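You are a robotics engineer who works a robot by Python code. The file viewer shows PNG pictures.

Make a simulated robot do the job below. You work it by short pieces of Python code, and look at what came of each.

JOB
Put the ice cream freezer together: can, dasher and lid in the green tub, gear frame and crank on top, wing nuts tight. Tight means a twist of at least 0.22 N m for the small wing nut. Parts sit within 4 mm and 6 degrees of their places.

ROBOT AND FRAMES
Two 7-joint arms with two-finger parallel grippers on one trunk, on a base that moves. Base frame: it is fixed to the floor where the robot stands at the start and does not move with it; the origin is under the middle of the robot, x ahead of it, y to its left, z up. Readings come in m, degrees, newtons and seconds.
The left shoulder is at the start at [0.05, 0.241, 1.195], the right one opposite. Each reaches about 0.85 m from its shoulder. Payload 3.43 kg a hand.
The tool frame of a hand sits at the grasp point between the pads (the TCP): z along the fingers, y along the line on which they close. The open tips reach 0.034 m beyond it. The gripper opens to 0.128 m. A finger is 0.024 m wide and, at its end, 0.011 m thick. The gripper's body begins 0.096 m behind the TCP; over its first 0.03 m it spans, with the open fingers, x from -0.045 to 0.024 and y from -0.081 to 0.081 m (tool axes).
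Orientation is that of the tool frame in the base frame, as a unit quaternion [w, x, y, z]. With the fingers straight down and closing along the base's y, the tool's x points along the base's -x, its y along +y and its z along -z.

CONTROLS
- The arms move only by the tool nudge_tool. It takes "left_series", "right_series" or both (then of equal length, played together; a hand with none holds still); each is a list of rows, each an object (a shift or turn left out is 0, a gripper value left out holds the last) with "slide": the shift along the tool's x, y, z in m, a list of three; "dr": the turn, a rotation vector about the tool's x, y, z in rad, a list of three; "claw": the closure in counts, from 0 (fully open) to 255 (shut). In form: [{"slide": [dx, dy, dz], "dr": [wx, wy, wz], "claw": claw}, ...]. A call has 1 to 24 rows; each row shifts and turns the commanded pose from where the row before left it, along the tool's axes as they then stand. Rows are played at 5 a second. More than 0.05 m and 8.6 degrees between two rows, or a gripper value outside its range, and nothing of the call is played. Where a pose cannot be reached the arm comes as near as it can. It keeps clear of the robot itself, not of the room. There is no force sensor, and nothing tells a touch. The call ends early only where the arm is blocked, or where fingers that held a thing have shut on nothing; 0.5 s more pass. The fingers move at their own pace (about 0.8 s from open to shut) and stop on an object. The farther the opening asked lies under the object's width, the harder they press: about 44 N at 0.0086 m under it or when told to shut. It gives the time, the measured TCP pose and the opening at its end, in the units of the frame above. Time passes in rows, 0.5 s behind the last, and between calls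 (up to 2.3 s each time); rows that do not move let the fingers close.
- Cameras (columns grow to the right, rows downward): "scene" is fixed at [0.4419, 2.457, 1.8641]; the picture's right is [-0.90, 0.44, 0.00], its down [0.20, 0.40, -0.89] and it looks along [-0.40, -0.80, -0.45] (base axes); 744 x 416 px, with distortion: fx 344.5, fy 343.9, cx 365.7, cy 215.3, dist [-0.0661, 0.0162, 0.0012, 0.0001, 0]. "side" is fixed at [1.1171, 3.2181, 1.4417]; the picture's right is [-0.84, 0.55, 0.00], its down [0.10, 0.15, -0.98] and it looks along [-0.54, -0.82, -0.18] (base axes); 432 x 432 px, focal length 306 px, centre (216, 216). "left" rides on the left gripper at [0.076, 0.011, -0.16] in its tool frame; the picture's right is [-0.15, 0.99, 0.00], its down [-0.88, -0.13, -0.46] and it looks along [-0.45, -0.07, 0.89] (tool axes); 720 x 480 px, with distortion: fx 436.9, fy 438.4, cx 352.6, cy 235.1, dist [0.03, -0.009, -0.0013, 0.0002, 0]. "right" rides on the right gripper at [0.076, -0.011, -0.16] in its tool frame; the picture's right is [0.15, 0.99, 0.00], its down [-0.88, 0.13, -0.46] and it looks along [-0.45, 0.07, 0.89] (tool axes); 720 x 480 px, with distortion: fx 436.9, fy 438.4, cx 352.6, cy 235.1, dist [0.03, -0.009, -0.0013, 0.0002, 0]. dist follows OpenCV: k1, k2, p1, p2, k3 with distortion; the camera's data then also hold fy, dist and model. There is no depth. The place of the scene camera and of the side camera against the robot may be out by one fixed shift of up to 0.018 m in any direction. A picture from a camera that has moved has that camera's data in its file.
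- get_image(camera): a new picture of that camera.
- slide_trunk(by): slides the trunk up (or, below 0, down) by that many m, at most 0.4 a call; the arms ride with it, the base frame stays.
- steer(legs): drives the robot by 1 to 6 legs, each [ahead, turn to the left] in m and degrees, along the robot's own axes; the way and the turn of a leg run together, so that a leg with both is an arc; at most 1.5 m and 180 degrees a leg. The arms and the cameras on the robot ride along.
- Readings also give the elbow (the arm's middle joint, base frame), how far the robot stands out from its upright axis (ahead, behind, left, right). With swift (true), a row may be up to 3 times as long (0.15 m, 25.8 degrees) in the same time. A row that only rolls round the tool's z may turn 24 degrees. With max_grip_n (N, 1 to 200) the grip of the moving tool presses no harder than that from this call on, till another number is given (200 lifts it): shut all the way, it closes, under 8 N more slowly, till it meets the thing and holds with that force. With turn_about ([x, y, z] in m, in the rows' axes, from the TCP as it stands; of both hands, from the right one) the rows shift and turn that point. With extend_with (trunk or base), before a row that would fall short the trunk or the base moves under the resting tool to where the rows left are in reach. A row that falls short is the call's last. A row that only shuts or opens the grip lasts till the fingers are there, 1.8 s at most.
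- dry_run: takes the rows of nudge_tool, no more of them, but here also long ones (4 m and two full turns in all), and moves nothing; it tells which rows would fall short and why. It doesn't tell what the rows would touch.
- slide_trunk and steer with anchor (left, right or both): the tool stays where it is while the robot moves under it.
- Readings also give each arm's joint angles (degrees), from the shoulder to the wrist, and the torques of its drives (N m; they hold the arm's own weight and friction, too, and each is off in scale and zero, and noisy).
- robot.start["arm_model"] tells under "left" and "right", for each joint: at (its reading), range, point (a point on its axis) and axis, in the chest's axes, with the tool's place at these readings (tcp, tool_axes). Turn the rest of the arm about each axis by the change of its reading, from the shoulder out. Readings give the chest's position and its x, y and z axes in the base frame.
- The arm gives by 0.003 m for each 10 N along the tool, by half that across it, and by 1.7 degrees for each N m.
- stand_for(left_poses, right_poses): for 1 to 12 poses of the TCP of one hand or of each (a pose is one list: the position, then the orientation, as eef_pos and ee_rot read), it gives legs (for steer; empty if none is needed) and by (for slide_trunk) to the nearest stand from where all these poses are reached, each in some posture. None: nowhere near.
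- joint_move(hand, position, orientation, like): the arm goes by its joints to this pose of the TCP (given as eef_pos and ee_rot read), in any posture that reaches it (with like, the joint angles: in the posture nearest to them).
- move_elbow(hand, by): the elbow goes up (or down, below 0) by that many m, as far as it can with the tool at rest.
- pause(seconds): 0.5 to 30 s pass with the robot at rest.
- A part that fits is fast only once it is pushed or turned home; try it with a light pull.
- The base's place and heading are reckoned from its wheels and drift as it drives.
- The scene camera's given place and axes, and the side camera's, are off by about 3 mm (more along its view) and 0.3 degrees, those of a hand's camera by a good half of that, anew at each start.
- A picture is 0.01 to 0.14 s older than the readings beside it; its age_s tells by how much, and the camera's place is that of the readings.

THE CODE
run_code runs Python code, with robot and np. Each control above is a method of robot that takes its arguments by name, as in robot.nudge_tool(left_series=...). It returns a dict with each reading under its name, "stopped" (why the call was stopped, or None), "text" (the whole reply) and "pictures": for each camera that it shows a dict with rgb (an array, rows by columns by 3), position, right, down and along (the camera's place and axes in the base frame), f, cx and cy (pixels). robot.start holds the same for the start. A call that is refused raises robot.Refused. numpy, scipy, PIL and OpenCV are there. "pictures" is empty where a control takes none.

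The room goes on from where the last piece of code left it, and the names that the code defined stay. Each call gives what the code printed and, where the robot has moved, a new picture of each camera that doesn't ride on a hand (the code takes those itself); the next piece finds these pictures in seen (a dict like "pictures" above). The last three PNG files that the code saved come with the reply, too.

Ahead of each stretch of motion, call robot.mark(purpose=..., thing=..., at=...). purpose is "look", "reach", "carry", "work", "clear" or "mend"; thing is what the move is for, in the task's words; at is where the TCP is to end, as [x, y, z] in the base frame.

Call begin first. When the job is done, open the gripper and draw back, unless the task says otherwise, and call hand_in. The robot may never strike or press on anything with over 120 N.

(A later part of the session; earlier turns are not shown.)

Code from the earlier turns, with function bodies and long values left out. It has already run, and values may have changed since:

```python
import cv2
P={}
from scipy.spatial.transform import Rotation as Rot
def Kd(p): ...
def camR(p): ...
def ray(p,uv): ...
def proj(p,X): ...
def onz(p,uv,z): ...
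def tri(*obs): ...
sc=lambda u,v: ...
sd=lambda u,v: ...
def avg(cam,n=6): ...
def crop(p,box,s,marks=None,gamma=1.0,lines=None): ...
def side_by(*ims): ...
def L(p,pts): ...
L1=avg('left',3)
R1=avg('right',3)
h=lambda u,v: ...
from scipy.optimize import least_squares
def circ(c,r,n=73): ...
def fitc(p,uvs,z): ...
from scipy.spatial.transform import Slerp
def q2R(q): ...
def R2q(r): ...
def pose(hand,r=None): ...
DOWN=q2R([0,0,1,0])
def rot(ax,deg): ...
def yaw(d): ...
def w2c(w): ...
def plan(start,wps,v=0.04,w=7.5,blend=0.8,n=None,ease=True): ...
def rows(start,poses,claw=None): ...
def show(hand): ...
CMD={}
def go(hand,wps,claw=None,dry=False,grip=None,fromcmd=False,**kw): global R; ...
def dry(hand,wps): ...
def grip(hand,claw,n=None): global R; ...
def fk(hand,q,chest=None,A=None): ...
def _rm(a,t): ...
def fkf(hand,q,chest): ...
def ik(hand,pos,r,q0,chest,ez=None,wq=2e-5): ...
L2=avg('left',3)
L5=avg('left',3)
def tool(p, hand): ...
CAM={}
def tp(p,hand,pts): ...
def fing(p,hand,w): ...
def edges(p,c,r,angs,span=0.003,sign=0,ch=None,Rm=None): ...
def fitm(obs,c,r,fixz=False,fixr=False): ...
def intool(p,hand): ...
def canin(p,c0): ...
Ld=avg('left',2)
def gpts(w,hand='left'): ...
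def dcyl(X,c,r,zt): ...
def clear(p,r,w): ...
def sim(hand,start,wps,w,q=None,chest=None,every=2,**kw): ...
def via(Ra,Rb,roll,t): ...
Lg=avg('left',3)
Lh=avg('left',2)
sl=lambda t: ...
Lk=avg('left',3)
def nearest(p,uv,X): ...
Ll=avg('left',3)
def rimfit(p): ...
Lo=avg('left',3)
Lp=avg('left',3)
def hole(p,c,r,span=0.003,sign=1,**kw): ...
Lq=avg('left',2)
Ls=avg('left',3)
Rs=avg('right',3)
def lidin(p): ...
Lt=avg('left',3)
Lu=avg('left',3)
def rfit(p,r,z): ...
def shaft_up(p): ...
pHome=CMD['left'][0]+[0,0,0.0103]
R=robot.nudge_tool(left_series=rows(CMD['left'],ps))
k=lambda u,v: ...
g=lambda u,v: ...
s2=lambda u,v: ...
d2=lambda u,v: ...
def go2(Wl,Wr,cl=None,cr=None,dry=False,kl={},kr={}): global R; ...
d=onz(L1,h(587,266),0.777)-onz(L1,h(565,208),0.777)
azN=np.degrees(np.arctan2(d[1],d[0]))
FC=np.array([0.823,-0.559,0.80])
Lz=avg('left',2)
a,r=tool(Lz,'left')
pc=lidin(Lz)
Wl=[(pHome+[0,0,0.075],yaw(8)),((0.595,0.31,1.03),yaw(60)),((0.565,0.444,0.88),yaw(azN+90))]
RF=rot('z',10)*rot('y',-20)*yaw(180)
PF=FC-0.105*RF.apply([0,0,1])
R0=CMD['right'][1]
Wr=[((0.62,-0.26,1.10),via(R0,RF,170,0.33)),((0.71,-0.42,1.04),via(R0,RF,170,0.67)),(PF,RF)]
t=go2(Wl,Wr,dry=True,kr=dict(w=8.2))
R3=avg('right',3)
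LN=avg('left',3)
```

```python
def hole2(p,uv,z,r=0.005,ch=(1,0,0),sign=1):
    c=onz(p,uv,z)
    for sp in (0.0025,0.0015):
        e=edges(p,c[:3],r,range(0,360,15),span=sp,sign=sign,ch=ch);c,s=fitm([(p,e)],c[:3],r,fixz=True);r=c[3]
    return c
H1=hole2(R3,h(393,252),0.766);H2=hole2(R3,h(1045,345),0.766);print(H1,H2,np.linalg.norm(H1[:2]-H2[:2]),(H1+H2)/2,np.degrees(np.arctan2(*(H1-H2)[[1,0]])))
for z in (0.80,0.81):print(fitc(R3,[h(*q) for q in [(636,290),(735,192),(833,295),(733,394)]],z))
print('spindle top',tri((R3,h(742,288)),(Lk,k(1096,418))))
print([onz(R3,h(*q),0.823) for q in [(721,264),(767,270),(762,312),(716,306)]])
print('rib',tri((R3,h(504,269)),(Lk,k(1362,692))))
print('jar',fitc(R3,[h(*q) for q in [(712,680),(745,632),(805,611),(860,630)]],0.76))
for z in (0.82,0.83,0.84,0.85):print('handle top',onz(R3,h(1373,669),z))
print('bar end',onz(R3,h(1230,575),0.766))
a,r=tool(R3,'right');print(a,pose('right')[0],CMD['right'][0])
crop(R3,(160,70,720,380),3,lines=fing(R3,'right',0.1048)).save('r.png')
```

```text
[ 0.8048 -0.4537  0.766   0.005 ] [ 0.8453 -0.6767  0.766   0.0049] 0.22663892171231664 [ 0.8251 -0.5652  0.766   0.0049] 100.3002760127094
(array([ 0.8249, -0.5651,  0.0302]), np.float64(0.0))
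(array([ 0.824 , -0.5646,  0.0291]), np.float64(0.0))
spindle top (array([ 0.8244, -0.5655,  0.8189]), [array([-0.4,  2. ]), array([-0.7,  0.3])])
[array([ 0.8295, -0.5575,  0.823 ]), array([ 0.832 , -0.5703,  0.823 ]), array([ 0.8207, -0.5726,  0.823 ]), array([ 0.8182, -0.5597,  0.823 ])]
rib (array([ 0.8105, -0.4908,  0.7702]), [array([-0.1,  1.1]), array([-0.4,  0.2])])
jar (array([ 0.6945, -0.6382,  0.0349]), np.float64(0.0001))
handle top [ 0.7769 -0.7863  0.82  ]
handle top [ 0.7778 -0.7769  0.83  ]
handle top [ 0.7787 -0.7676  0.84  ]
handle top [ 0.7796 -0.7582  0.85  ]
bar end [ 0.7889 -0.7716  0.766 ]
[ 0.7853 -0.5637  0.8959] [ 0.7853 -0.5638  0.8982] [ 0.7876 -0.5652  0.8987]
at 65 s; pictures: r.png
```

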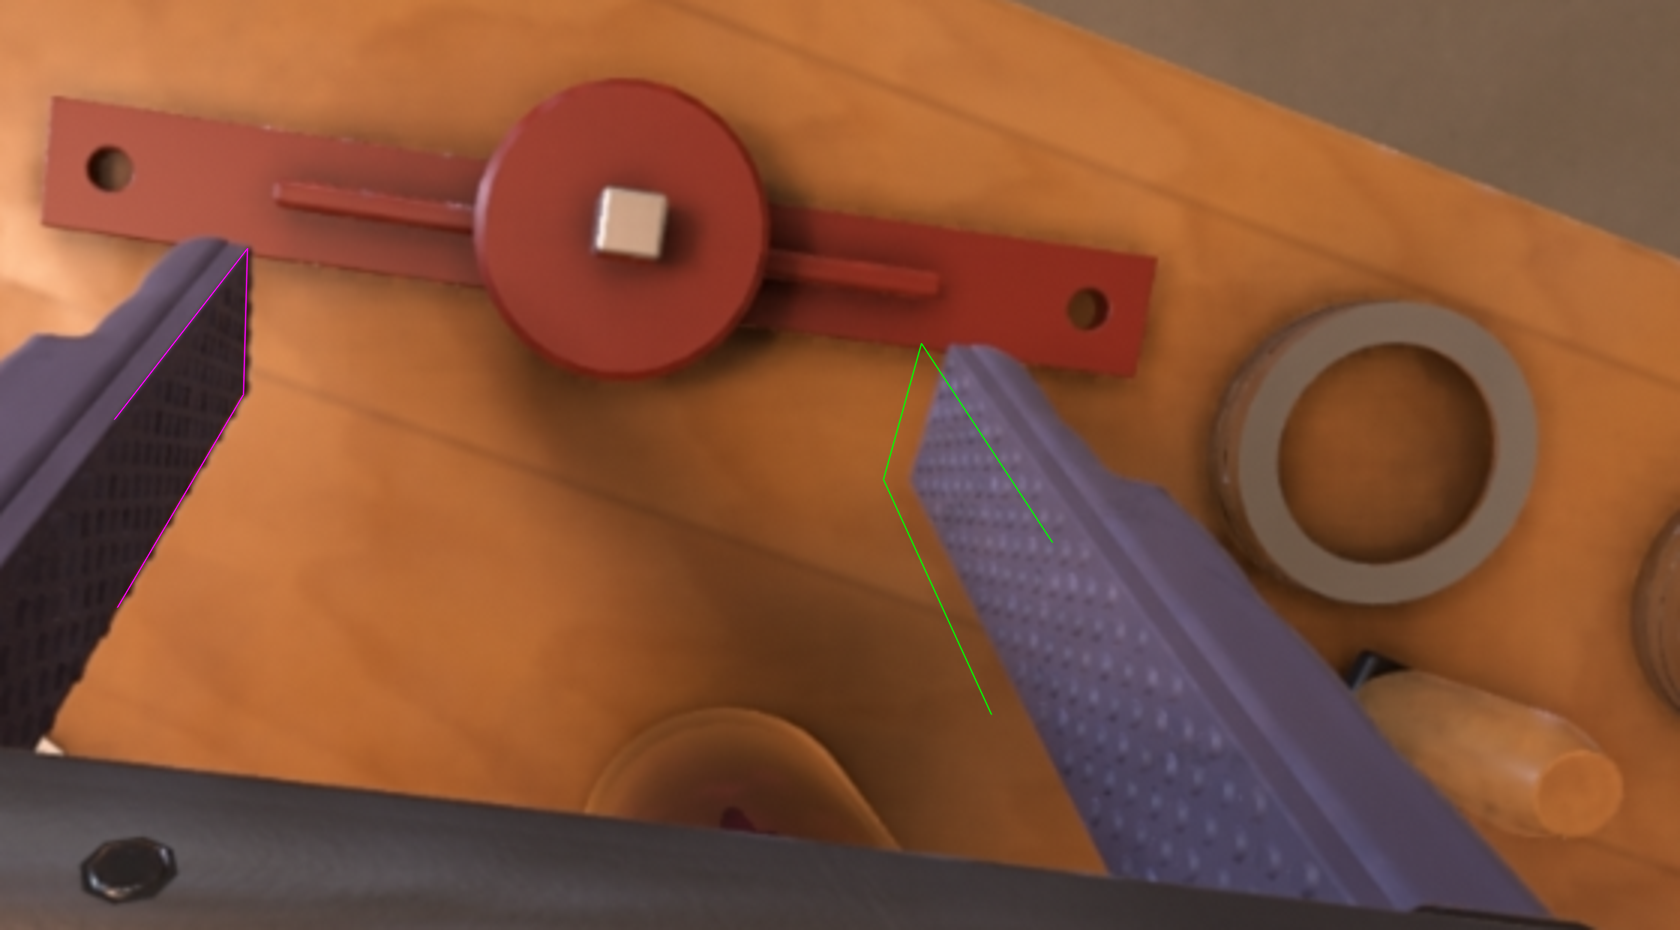

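```python
rs4=lambda u,v:(420+u/4-.5,120+v/4-.5)
OBS={
'nutL':[('left',L1,h(575,236)),('left',LN,(270+518/6-.5,70+458/6-.5))],
'studL':[('left',L1,((1030-840)/8-.5,220+552/8-.5)),('left',L5,h(468,217)),('left',Ld,h(1404,497)),('left',Ls,h(927,163)),('left',Lt,h(1238,367)),('left',Lu,h(1306,427)),('right',Rs,rs4(1093,661))],
'studR':[('left',Ld,h(34,632)),('left',Lk,h(590,372)),('left',Ll,h(477,99)),('left',Lo,h(462,89)),('left',Ls,h(44,267)),('left',Lt,h(217,477)),('left',Lu,h(142,547)),('right',Rs,rs4(155,520))],
'blkL1':[('left',L1,((1222-840)/8-.5,220+313/8-.5)),('left',Ld,h(1419,352)),('left',Lt,h(1258,264)),('left',Lu,h(1326,306)),('left',Ls,h(961,84)),('right',Rs,rs4(1114,573))],
'blkR1':[('left',Ld,h(7,506)),('left',Lt,h(186,385)),('left',Lu,h(110,442)),('left',Ls,h(24,195)),('left',Lo,h(519,104)),('right',Rs,rs4(100,412))],
'hole1':[('left',Lk,k(1445,780)),('left',Lg,g(1441,174)),('left',Lo,h(21,116)),('right',R3,proj(R3,H1[:3])[0])],
'hole2':[('left',Lk,k(1088,404)),('right',R3,proj(R3,H2[:3])[0])],
'spin':[('left',Lk,k(1096,418)),('right',R3,(160+633/3-.5,70+223/3-.5))],
'lid':[('left',L1,(220+478/6-.5,160+943/6-.5)),('left',L2,h(690,549)),('left',L5,h(905,441)),('left',Lp,(180+684/4-.5,60+423/4-.5)),('left',Lq,(200+458/3-.5,60+454/3-.5))],
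'dash':[('left',Lg,(290+312/5-.5,20+72/5-.5)),('left',Lh,(200+441/3-.5,60+358/3-.5)),('right',R1,(230+872/6-.5,230+405/6-.5)),('left',L5,h(196,512))],
}
FING={'left':[((1,-1),0.1281,h(430,387)),((-1,-1),0.1281,h(457,470)),((1,1),0.1281,h(981,306)),((-1,1),0.1281,h(981,401)),((1,-1),0.0655,(180+399/4-.5,60+495/4-.5)),((-1,-1),0.0655,(180+441/4-.5,60+672/4-.5)),((1,1),0.0655,(180+967/4-.5,60+414/4-.5))],
'right':[((1,-1),0.1278,h(435,297)),((-1,-1),0.1278,h(436,396)),((1,1),0.1278,h(1003,380)),((-1,1),0.1278,h(972,462)),((1,-1),0.1048,(160+250/3-.5,70+248/3-.5)),((-1,-1),0.1048,(160+248/3-.5,70+396/3-.5)),((1,1),0.1048,(160+948/3-.5,70+346/3-.5)),((-1,1),0.1048,(160+910/3-.5,70+482/3-.5))]}
def bundle(OBS,extra=None,verbose=True):
    pics={};[pics.setdefault(id(p),(hd,p,len(pics))) for o in OBS.values() for hd,p,uv in o]
    names=list(OBS);X0=np.array([tri(*[(p,uv) for hd,p,uv in OBS[n]])[0] for n in names])
    TP={i:tool(p,hd) for i,(hd,p,j) in pics.items()}
    und=lambda p,uv:cv2.undistortPoints(np.array([[uv]],float),*Kd(p))[0,0]
    U={n:[und(p,uv) for hd,p,uv in OBS[n]] for n in names};UF={hd:[und(P[hd],uv) for s,w,uv in FING[hd]] for hd in FING}
    def unpack(x):
        return {'left':x[:6],'right':x[6:12]},x[12:14],x[14:14+3*len(names)].reshape(-1,3),x[14+3*len(names):].reshape(-1,6)
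    def f(x):
        m,ft,dX,dP=unpack(x);res=[]
        C={hd:(CAM[hd][0]+m[hd][:3],Rot.from_rotvec(m[hd][3:]).as_matrix()@CAM[hd][1]) for hd in m}
        for i,n in enumerate(names):
            for (hd,p,uv),u in zip(OBS[n],U[n]):
                a,r=TP[id(p)];d=dP[pics[id(p)][2]];v=X0[i]+dX[i]-a-d[:3];v=v-np.cross(d[3:],v)
                xc=(r.as_matrix().T@v-C[hd][0])@C[hd][1];res+=list((xc[:2]/xc[2]-u)*437/0.5)
        for hd in FING:
            for (s,w,uv),u in zip(FING[hd],UF[hd]):
                xc=(np.array([s[0]*(0.012+ft[0]),s[1]*w/2,0.034+ft[1]])-C[hd][0])@C[hd][1];res+=list((xc[:2]/xc[2]-u)*437/1.0)
        for hd in m:res+=list(m[hd][:3]@CAM[hd][1]/[0.002,0.002,0.004])+list(m[hd][3:]/np.radians(0.2))
        res+=list(ft/0.001)+list((dP/([0.0008]*3+[np.radians(0.12)]*3)).ravel())
        Xs=dict(zip(names,X0+dX))
        res.append((np.linalg.norm(Xs['hole1']-Xs['hole2'])-np.linalg.norm(Xs['studL']-Xs['studR']))/0.0001)
        res+=[(Xs['hole1'][2]-Xs['hole2'][2])/0.0003,(Xs['studL'][2]-Xs['studR'][2])/0.0003]
        if extra:res+=extra(Xs)
        return np.array(res)
    s=least_squares(f,np.zeros(14+3*len(names)+6*len(pics)),x_scale=0.001,loss='soft_l1',f_scale=2)
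    m,ft,dX,dP=unpack(s.x);sd=np.sqrt(np.diag(np.linalg.inv(s.jac.T@s.jac)))
    for i,hd in enumerate(m):print(hd,(m[hd][:3]*1000).round(1),np.degrees(m[hd][3:]).round(2),'+-',(sd[6*i:6*i+3]*1000).round(1),np.degrees(sd[6*i+3:6*i+6]).round(2))
    print('ft',ft,'rms',np.sqrt(np.mean(s.fun**2)),'max',np.abs(s.fun).max())
    for n,x in zip(names,X0+dX):print(n,x)
    return m,dict(zip(names,X0+dX))
MNT,XS=bundle(OBS)
print(np.linalg.norm(XS['studL']-XS['studR']))
```

```text
left [ 1.8  0.4 -0.4] [ 0.04 -0.07  0.03] +- [0.4 0.4 0.7] [0.07 0.09 0.08]
right [-2.6 -2.1  4.7] [-0.01  0.03  0.07] +- [0.5 0.5 0.9] [0.13 0.13 0.1 ]
ft [-0.0005 -0.0016] rms 0.5265537775051119 max 2.4236656946978643
nutL [0.5633 0.4429 0.7715]
studL [0.6325 0.2293 0.9622]
studR [0.6258 0.0051 0.9622]
blkL1 [0.6183 0.2431 0.9408]
blkR1 [ 0.6103 -0.0066  0.942 ]
hole1 [ 0.8039 -0.4528  0.7643]
hole2 [ 0.8437 -0.6735  0.7644]
spin [ 0.8237 -0.5632  0.8203]
lid [0.8266 0.4041 0.7872]
dash [ 0.8059 -0.033   0.7925]
0.22429434211899177
at 65 s; pictures: none, as the robot has not moved
```

```python
CAM0={hd:CAM[hd] for hd in CAM}
CAM={hd:(CAM0[hd][0]+MNT[hd][:3],Rot.from_rotvec(MNT[hd][3:]).as_matrix()@CAM0[hd][1]) for hd in CAM0}
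def cal(p,hd):
    if 'raw' not in p:p['raw']=(np.array(p['position']),camR(p))
    Rt=p['raw'][1]@CAM0[hd][1].T;a=p['raw'][0]-Rt@CAM0[hd][0]
    p['position']=a+Rt@CAM[hd][0];p['right'],p['down'],p['along']=(Rt@CAM[hd][1]).T;p['hand']=hd;return p
ALLP=[]
for nm,v in list(globals().items()):
    if isinstance(v,dict) and 'rgb' in v and nm[0] in 'LR' and len(nm)==2:
        cal(v,'left' if nm[0]=='L' else 'right');ALLP.append(v)
def shot(hd,n=3):
    p=cal(avg(hd,n),hd);ALLP.append(p);return p
H1=hole2(R3,h(393,252),0.765);H2=hole2(R3,h(1045,345),0.765);FC=(H1+H2)[:3]/2;azF=np.degrees(np.arctan2(*(H1-H2)[[1,0]]));print(FC,azF,np.linalg.norm(H1[:2]-H2[:2]))
RF=rot('z',azF-90)*rot('y',-20)*yaw(180)
a,r=tool(R3,'right')
# pad point 0.022 beyond the TCP goes to the housing's axis at z 0.791
tgt=np.array([FC[0],FC[1],0.7915])-0.022*RF.apply([0,0,1]);print(tgt,'lowest tip corner',tgt+RF.apply([-0.012,0,0.034]))
go('right',[(CMD['right'][0]+tgt-a,RF)],claw=w2c(0.09),v=0.025,fromcmd=True)
R4=shot('right',2)
grip('right',255)
R5=shot('right')
side_by(crop(R4,(60,80,660,380),1.6),crop(R5,(60,80,660,380),1.6)).save('r.png')
```

```text
[ 0.8236 -0.563   0.765 ] 100.23175845826977 0.2234673079014837
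[ 0.8162 -0.5643  0.8122] lowest tip corner [ 0.8165 -0.5643  0.7761]
right t 66.4 pos [ 0.8152 -0.5653  0.8132] rv(from down) [  29.58    2.57 -167.75] w 0.0899 stop None
   q [69.5, 55.9, -87.3, 42.2, -76.8, 54.0, -29.2] tau [13.05, 4.46, 4.36, -0.05, 0.11, -0.42, 0.07] elb [0.4677, -0.4872, 1.1297] chest [0.2374, -0.0003, 1.1941]
   err mm [-3.3  0.5 -1.7] deg [ 0.02 -0.   -0.44] []
right t 67.6 pos [ 0.8161 -0.5658  0.8133] rv(from down) [  29.5     2.73 -167.3 ] w 0.0599 stop None
   q [69.4, 55.8, -87.2, 42.0, -76.6, 54.1, -29.9] tau [13.3, 4.87, 4.58, -0.27, 0.17, -0.33, 0.0] elb [0.4677, -0.4872, 1.1297] chest [0.2375, -0.0003, 1.1941]
at 68 s; pictures: scene, side, r.png
```

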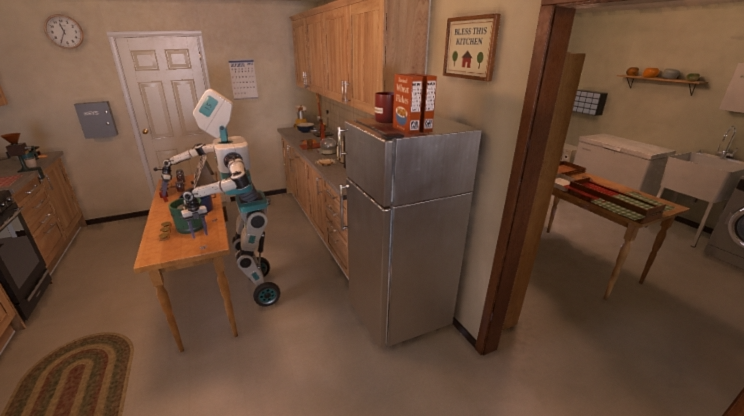

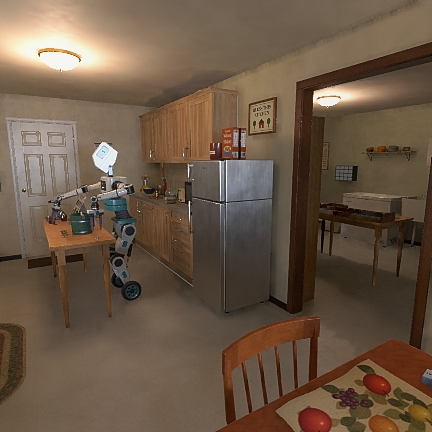

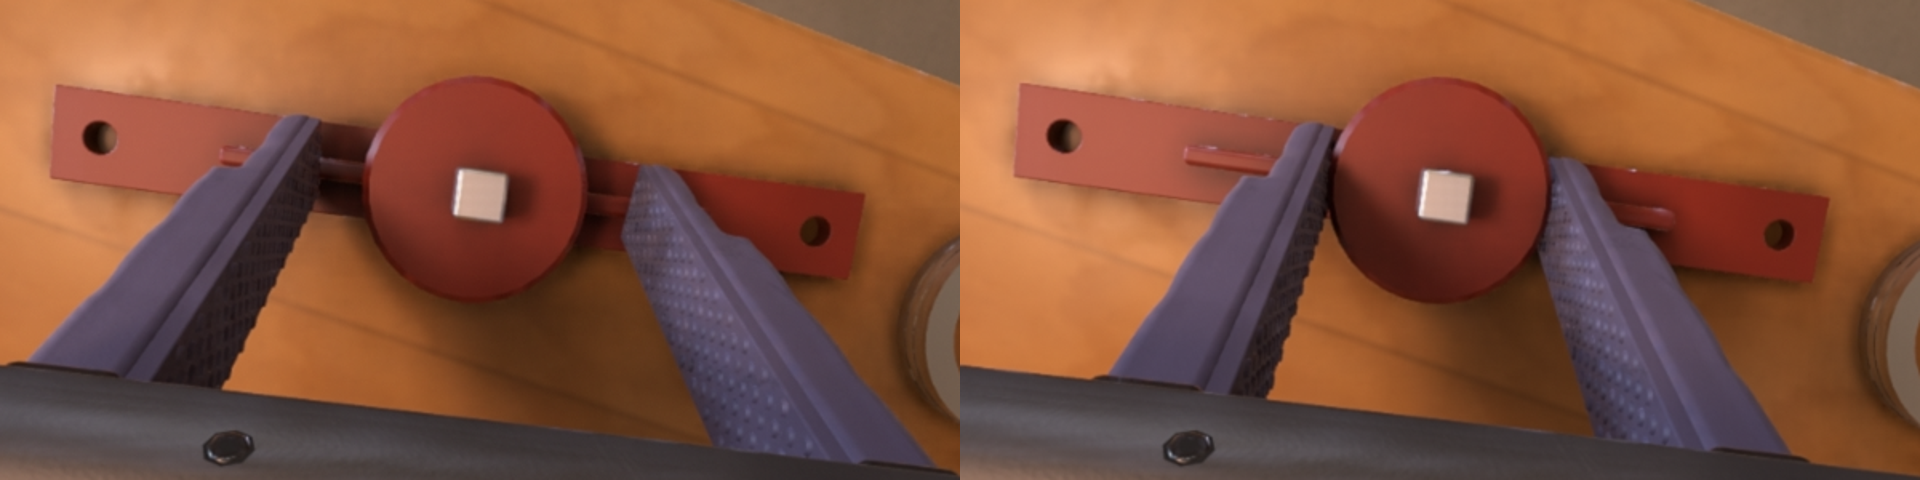

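```python
def holes_tool(p,uv1,uv2):
    # holes in the picture, scaled by their known spacing, bar taken as level
    a,r=tool(p,'right');z=a[2]-0.047
    for i in range(3):
        A_=hole2(p,uv1,z);B_=hole2(p,uv2,z);dist=np.linalg.norm(A_[:2]-B_[:2]);z=p['position'][2]-(p['position'][2]-z)*0.224/dist
    return A_[:3],B_[:3],r.inv().apply(A_[:3]-a),r.inv().apply(B_[:3]-a)
u1=(60+(1064-960)/1.6-.5,80+136/1.6-.5);u2=(60+(1779-960)/1.6-.5,80+235/1.6-.5)
print(holes_tool(R5,u1,u2))
RP=rot('z',-1.7)*rot('y',-20)*yaw(180)
robot.mark(purpose='carry',thing='gear frame',at=[0.622,0.117,0.994])
p=CMD['right'][0];sl=Slerp([0,1],Rot.concatenate([RF,RP]))
W=[(p+[0,0.005,0.07],RF),((0.81,-0.50,0.98),sl(0.1)),((0.77,-0.30,1.05),sl(0.4)),((0.665,0.08,1.05),RP),((0.648,0.117,1.033),RP)]
go('right',W,v=0.04,blend=1.5,fromcmd=True,dry=True,n=24)
sim('right',CMD['right'],W,0.06,every=4)
```

```text
(array([ 0.8041, -0.4546,  0.7644]), array([ 0.8445, -0.6749,  0.7644]), array([-0.0081, -0.1117,  0.0481]), array([-0.0085,  0.1123,  0.0476]))
24 rows every row is in reach
0 [ 0.819 -0.564  0.834] [ 72.  58. -88.  45. -78.  56. -28.] 0.0 elb [ 0.46 -0.49  1.14] clr [0.522 0.51  0.262 0.038]
4 [ 0.811 -0.506  0.968] [ 88.  67. -87.  70. -89.  70.  -6.] 0.0 elb [ 0.43 -0.52  1.19] clr [0.472 0.457 0.258 0.172]
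8 [ 0.783 -0.367  1.027] [ 95.  65. -86.  96. -96.  79.  25.] 0.0 elb [ 0.44 -0.51  1.21] clr [0.353 0.335 0.194 0.23 ]
12 [ 0.748 -0.219  1.05 ] [ 98.  51. -86. 109. -98.  87.  55.] 0.0 elb [ 0.5  -0.47  1.23] clr [0.226 0.219 0.15  0.254]
16 [ 0.706 -0.068  1.05 ] [100.  27. -87. 110. -99.  91.  81.] 0.0 elb [ 0.57 -0.36  1.25] clr [0.092 0.094 0.137 0.254]
20 [0.663 0.082 1.047] [101.  -1. -87.  94. -99.  94.  96.] 0.0 elb [ 0.59 -0.22  1.26] clr [0.065 0.062 0.175 0.251]
22 [0.648 0.117 1.033] [ 100.   -8.  -88.   90. -100.   94.   99.] 0.0 elb [ 0.59 -0.18  1.25] clr [0.066 0.072 0.185 0.237]
at 68 s; pictures: scene, side
```

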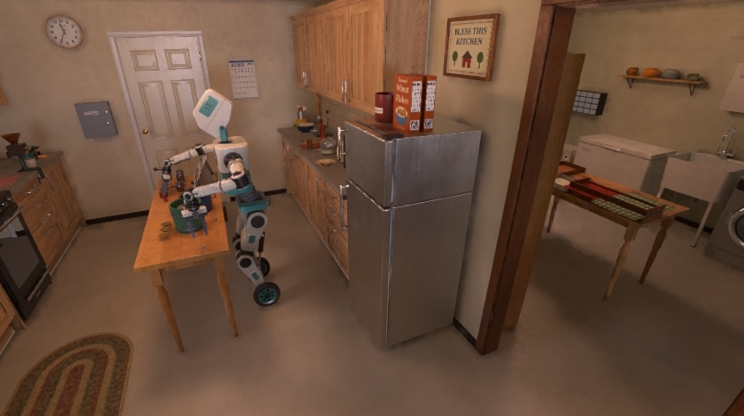

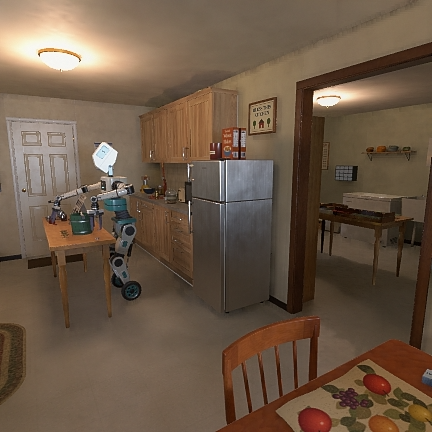

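```python
h5=holes_tool(R5,u1,u2)
go('right',[(p+[0,0.002,0.04],RF)],v=0.02,fromcmd=True)
R6=shot('right',2);h6=holes_tool(R6,u1,u2);print(h6[2]-h5[2],h6[3]-h5[3])
assert np.abs(h6[2]-h5[2]).max()<0.0015 and R['right_gripper_width']>0.055
go('right',W[1:],v=0.038,blend=1.5,fromcmd=True)
R7=shot('right');h7=holes_tool(R7,u1,u2);print(h7)
crop(R7,(0,0,720,480),2).save('r.png')
```

```text
right t 68.7 pos [ 0.8155 -0.5635  0.8531] rv(from down) [  29.17    2.9  -167.35] w 0.0599 stop None
   q [74.3, 59.4, -87.6, 48.3, -79.8, 58.2, -25.3] tau [16.83, 3.95, 7.4, -0.34, 0.38, -0.89, 0.03] elb [0.4533, -0.4997, 1.1464] chest [0.2383, -0.0012, 1.1947]
   err mm [-3.   0.3 -1.8] deg [0.15 0.24 0.05] []
[-0.0005  0.0002  0.0009] [-0.0002  0.0002  0.0006]
right t 73.9 pos [0.6494 0.1176 1.0332] rv(from down) [-30.9   -0.   175.93] w 0.0599 stop None
   q [102.5, -7.8, -90.1, 89.4, -97.3, 91.1, 98.4] tau [15.29, 2.97, 8.82, -1.21, -1.0, 0.07, -0.01] elb [0.5837, -0.1808, 1.2584] chest [0.2383, -0.0005, 1.1939]
   err mm [1.4 0.6 0.2] deg [0.24 0.07 0.35] []
(array([0.6603, 0.2294, 0.9831]), array([0.6548, 0.0055, 0.9831]), array([-0.0082, -0.1116,  0.0488]), array([-0.0088,  0.1124,  0.0484]))
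at 74 s; pictures: scene, side, r.png
```

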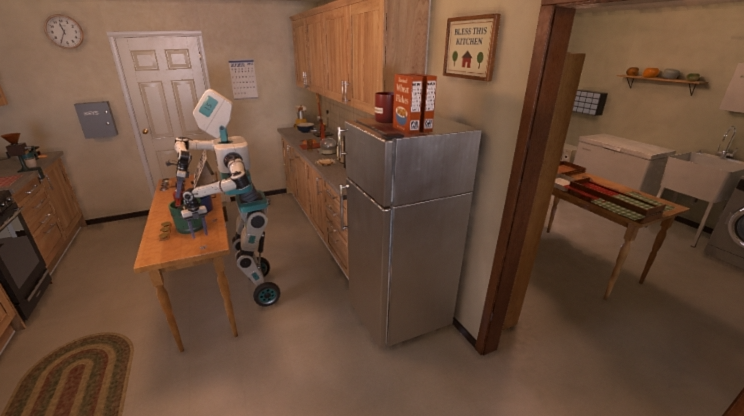

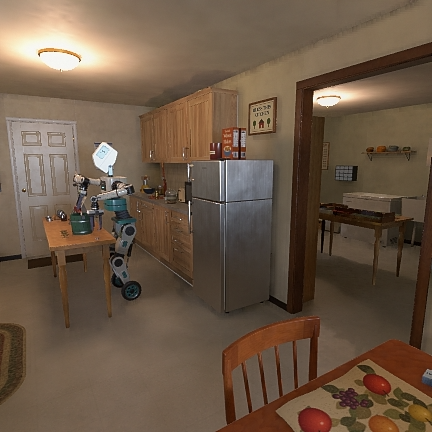

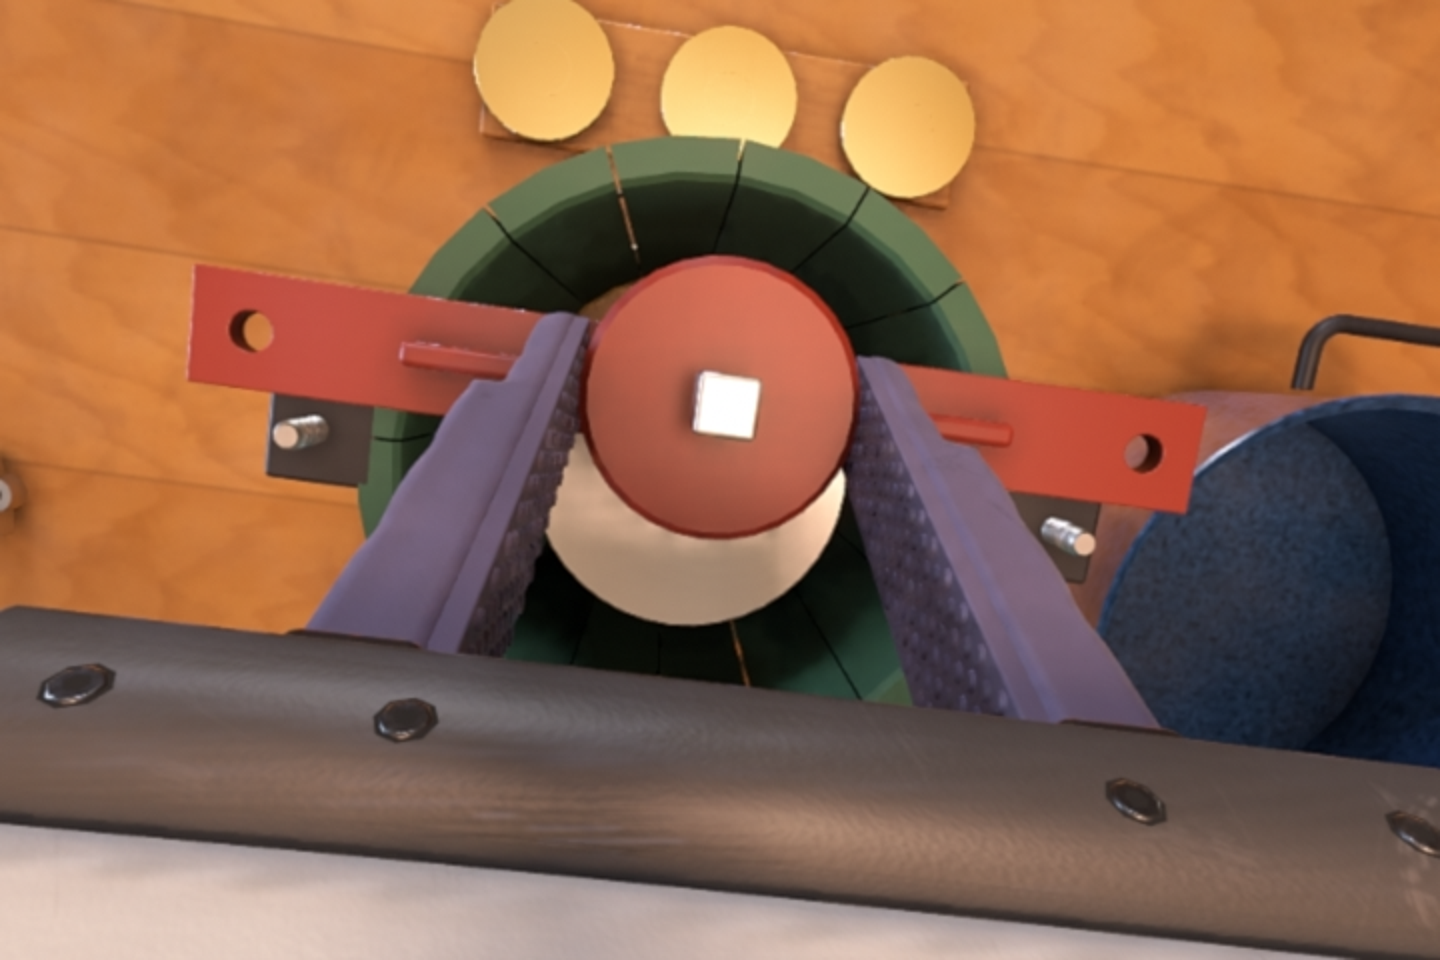

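```python
def pair(p,uv1,uv2,z):
    for i in range(3):
        A_=onz(p,uv1,z);B_=onz(p,uv2,z);z=p['position'][2]-(p['position'][2]-z)*0.224/np.linalg.norm(A_-B_)
    return A_,B_,(A_+B_)/2,np.degrees(np.arctan2(*(A_-B_)[[1,0]]))
hh=pair(R7,h(251.5,331),h(1143.5,454),0.983);ss=pair(R7,h(286,435),h(1085,544),0.962);print(hh,'\n',ss)
ls=[proj(R7,circ(c,0.005)) for c in hh[:2]]+[proj(R7,circ(c,0.0031)) for c in ss[:2]]
side_by(crop(R7,(95,140,185,240),9,lines=ls),crop(R7,(510,200,600,300),9,lines=ls)).save('r.png')
```

```text
(array([0.6601, 0.2294, 0.9835]), array([0.6547, 0.0055, 0.9835]), array([0.6574, 0.1174, 0.9835]), np.float64(88.61955183337538)) 
 (array([0.6331, 0.2291, 0.9616]), array([0.6264, 0.0052, 0.9616]), array([0.6298, 0.1172, 0.9616]), np.float64(88.2791794642995))
at 74 s; pictures: r.png
```

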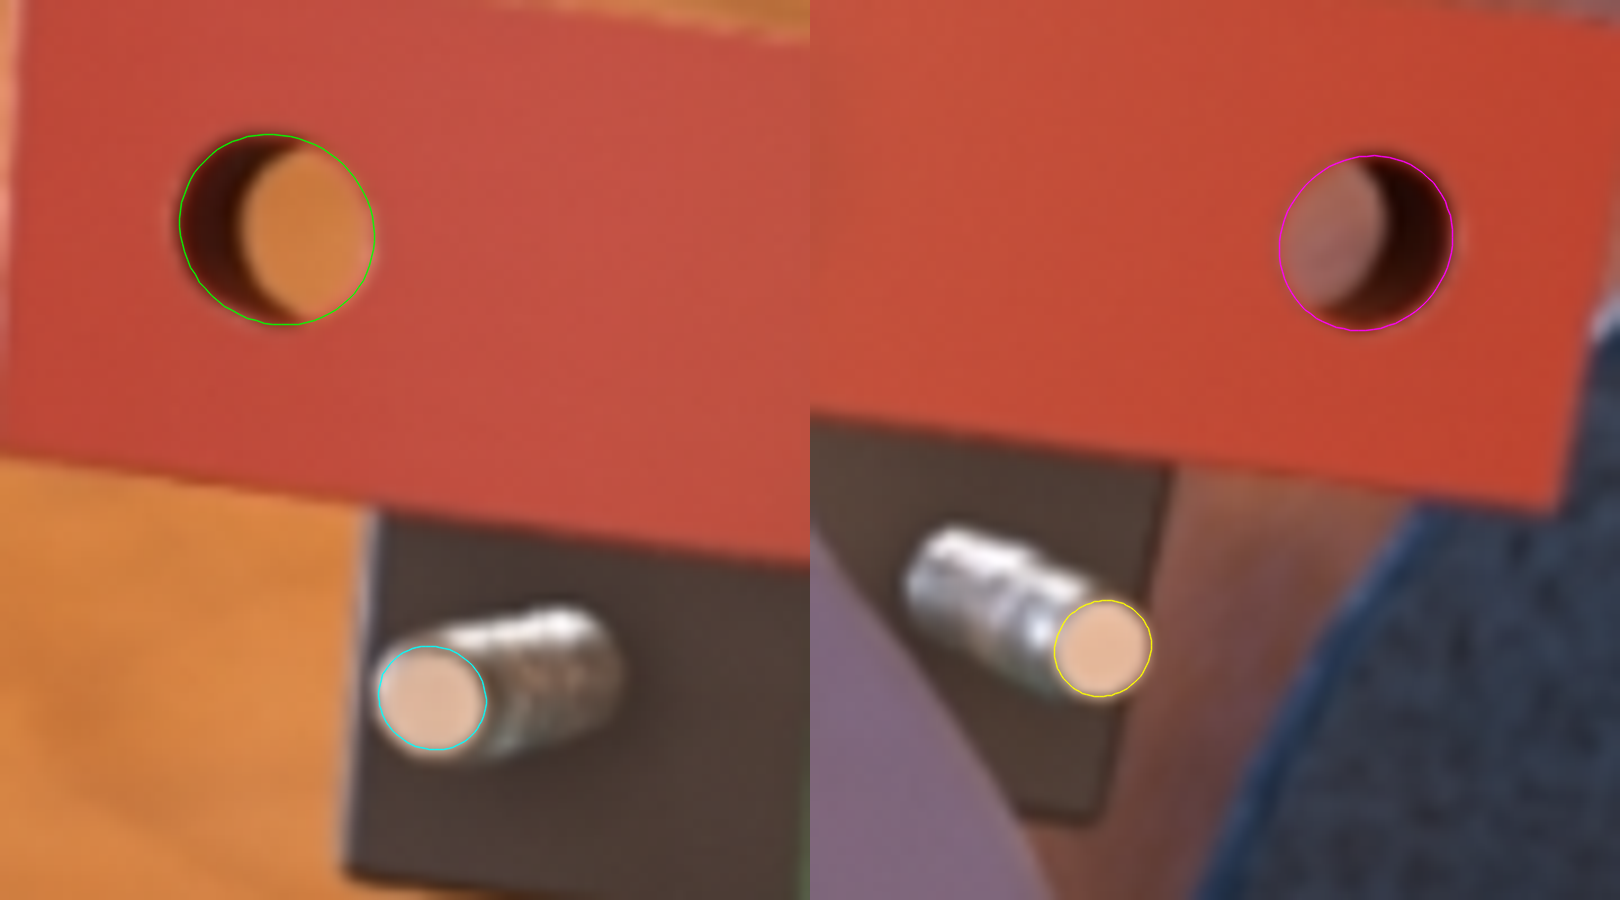

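```python
RP=rot('z',-0.34)*RP
p=CMD['right'][0]
go('right',[(p+[-0.022,-0.0002,-0.006],RP),(p+[-0.0278,-0.0002,-0.0125],RP)],v=0.01,fromcmd=True)
R8=shot('right')
hh=pair(R8,h(251.3,330.6),h(1143.6,453.7),0.983);print(hh)
ls=[proj(R8,circ(c,0.005)) for c in hh[:2]]+[proj(R8,circ((*c[:2],0.9616),0.0031)) for c in hh[:2]]
side_by(crop(R8,(95,125,185,225),9,lines=ls),crop(R8,(520,180,610,280),9,lines=ls)).save('r.png')
crop(R8,(0,0,720,480),2).save('a.png')
```

```text
right t 75.3 pos [0.6186 0.1163 1.0218] rv(from down) [-30.61   0.36 175.28] w 0.0599 stop None
   q [101.9, -8.4, -90.7, 94.5, -97.6, 91.5, 104.6] tau [14.32, 2.95, 8.62, -1.21, -1.03, 0.29, 0.09] elb [0.5846, -0.1772, 1.2563] chest [0.2383, -0.0004, 1.1939]
   err mm [-1.6 -0.5  1.3] deg [ 0.14  0.19 -0.03] []
(array([0.6316, 0.2281, 0.9712]), array([0.6238, 0.0042, 0.9712]), array([0.6277, 0.1161, 0.9712]), np.float64(87.99633168194822))
at 75 s; pictures: scene, side, r.png, a.png
```

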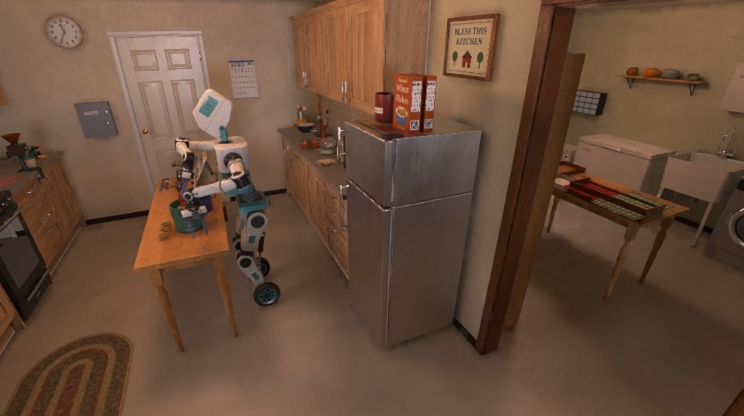

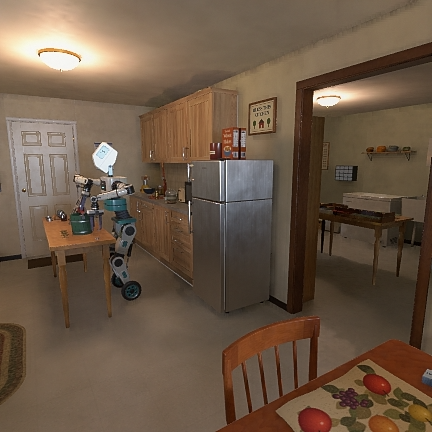

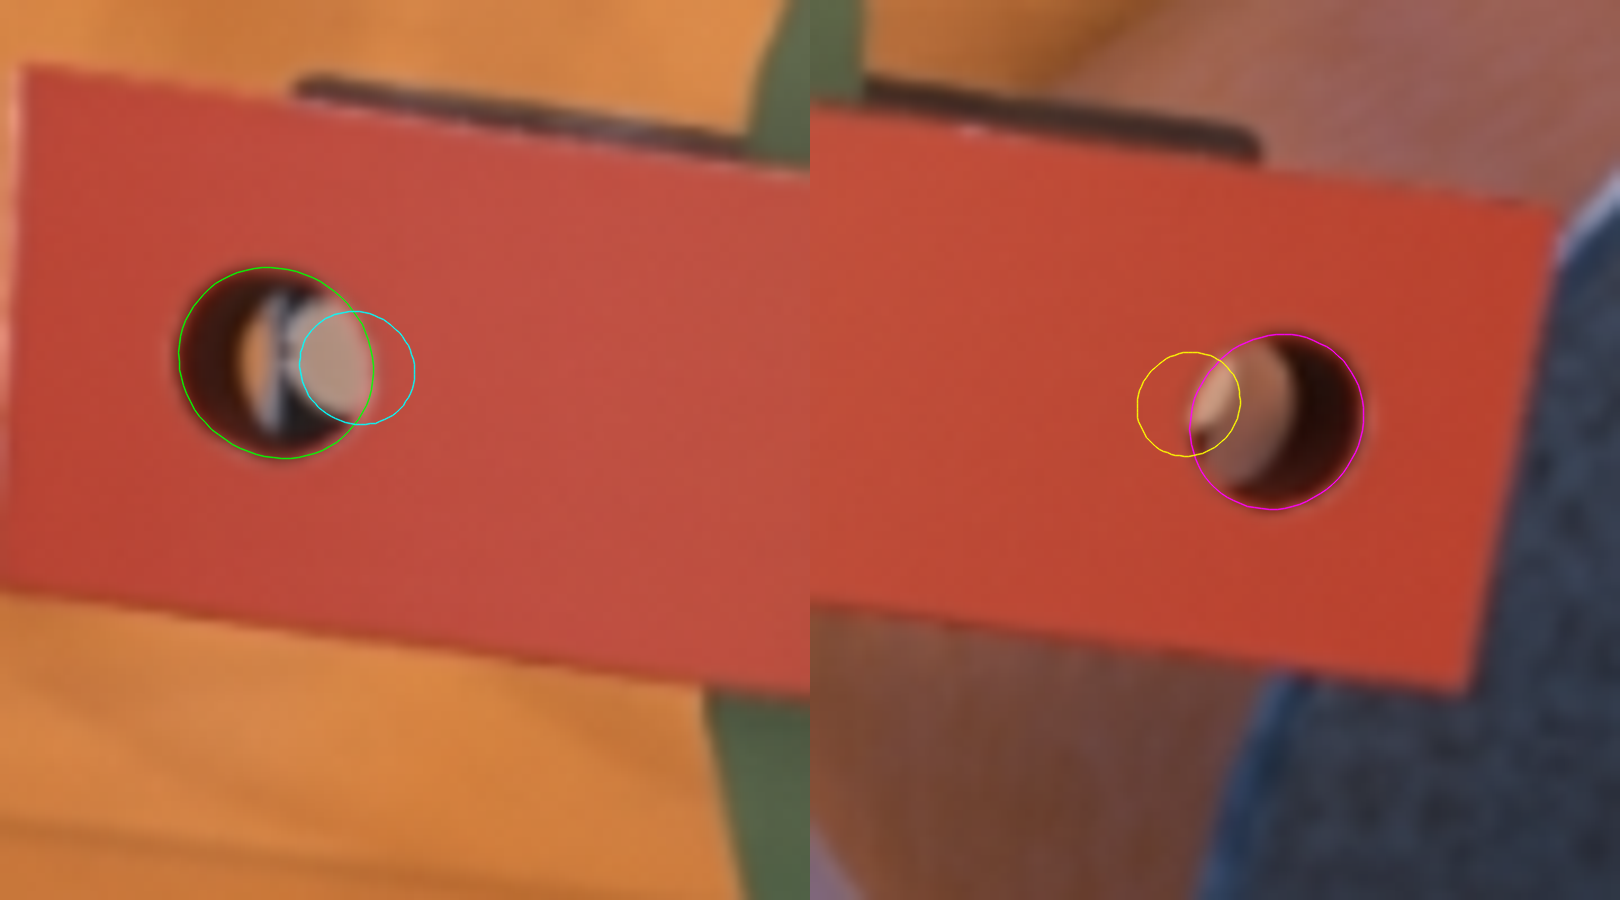

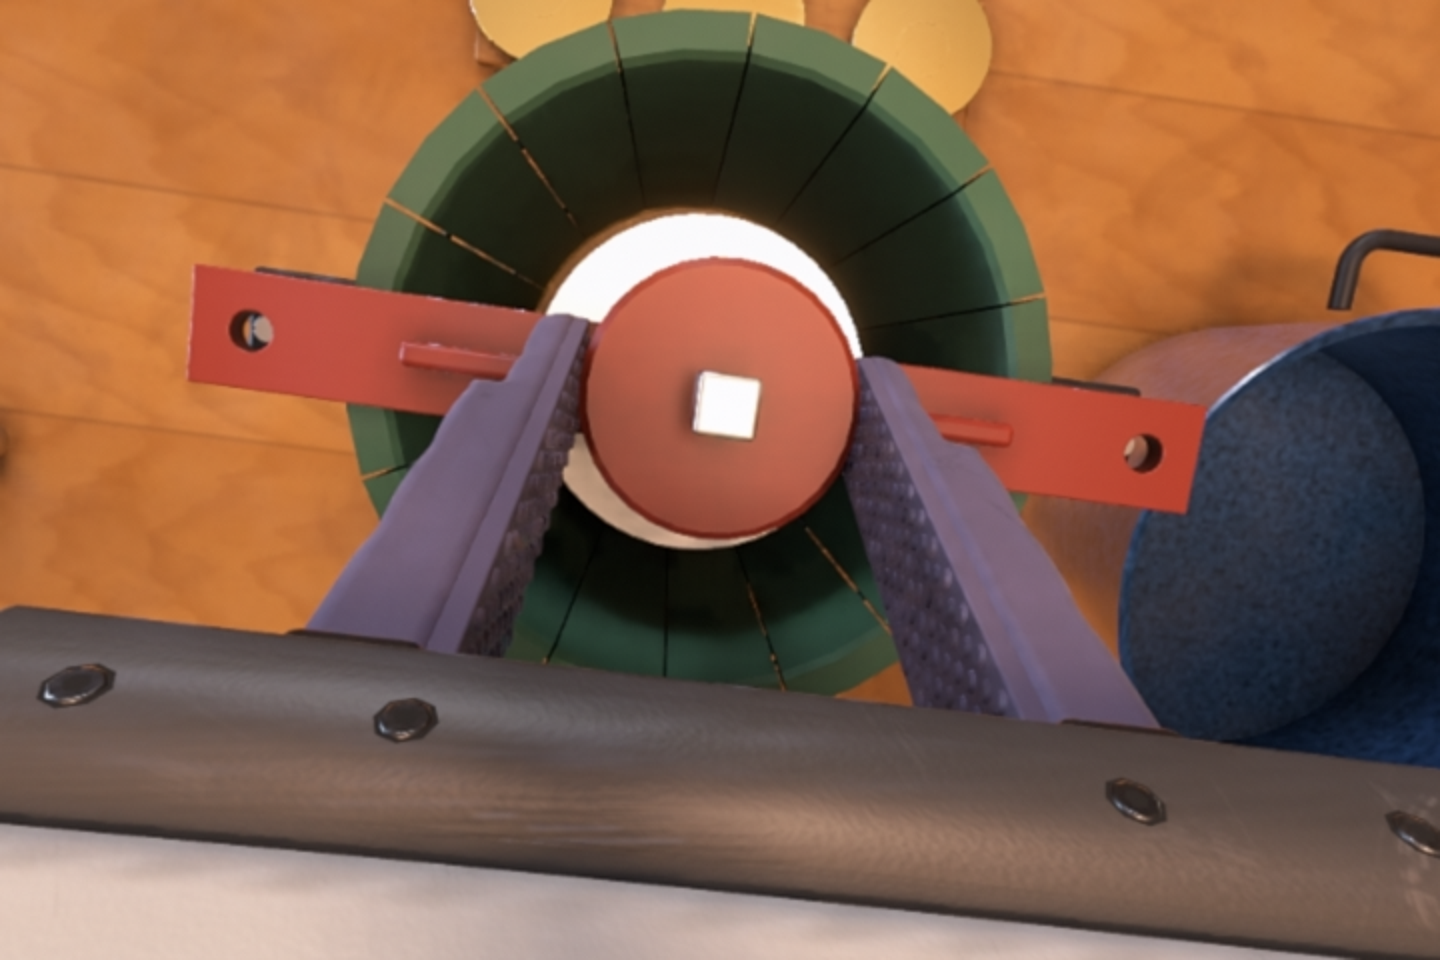

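```python
p=CMD['right'][0]+[0.0009,0.0004,0]
ps=[(p+[0,0,-z],RP) for z in (0.0005,0.003,0.006,0.009,0.013,0.017,0.021,0.0245,0.027)]
R=robot.nudge_tool(right_series=rows(CMD['right'],ps));CMD['right']=ps[-1];show('right');print(CMD['right'][0])
R9=shot('right')
print(holes_tool(R9,u1,u2))
crop(R9,(0,0,720,480),2).save('a.png')
side_by(crop(R9,(80,125,170,225),9),crop(R9,(530,180,620,280),9)).save('r.png')
```

```text
right t 77.1 pos [0.6201 0.1156 1.0002] rv(from down) [-31.18   0.36 175.3 ] w 0.0599 stop None
   q [100.0, -8.6, -93.2, 94.9, -99.9, 89.8, 105.6] tau [9.46, 0.45, 5.17, -0.56, 0.12, -0.44, 0.05] elb [0.5851, -0.1755, 1.2475] chest [0.2374, -0.002, 1.1942]
[0.6211 0.1172 0.9935]
(array([0.6332, 0.2287, 0.9494]), array([0.6247, 0.0049, 0.9494]), array([-0.0086, -0.1117,  0.0485]), array([-0.0096,  0.1123,  0.0477]))
at 77 s; pictures: scene, side, a.png, r.png
```

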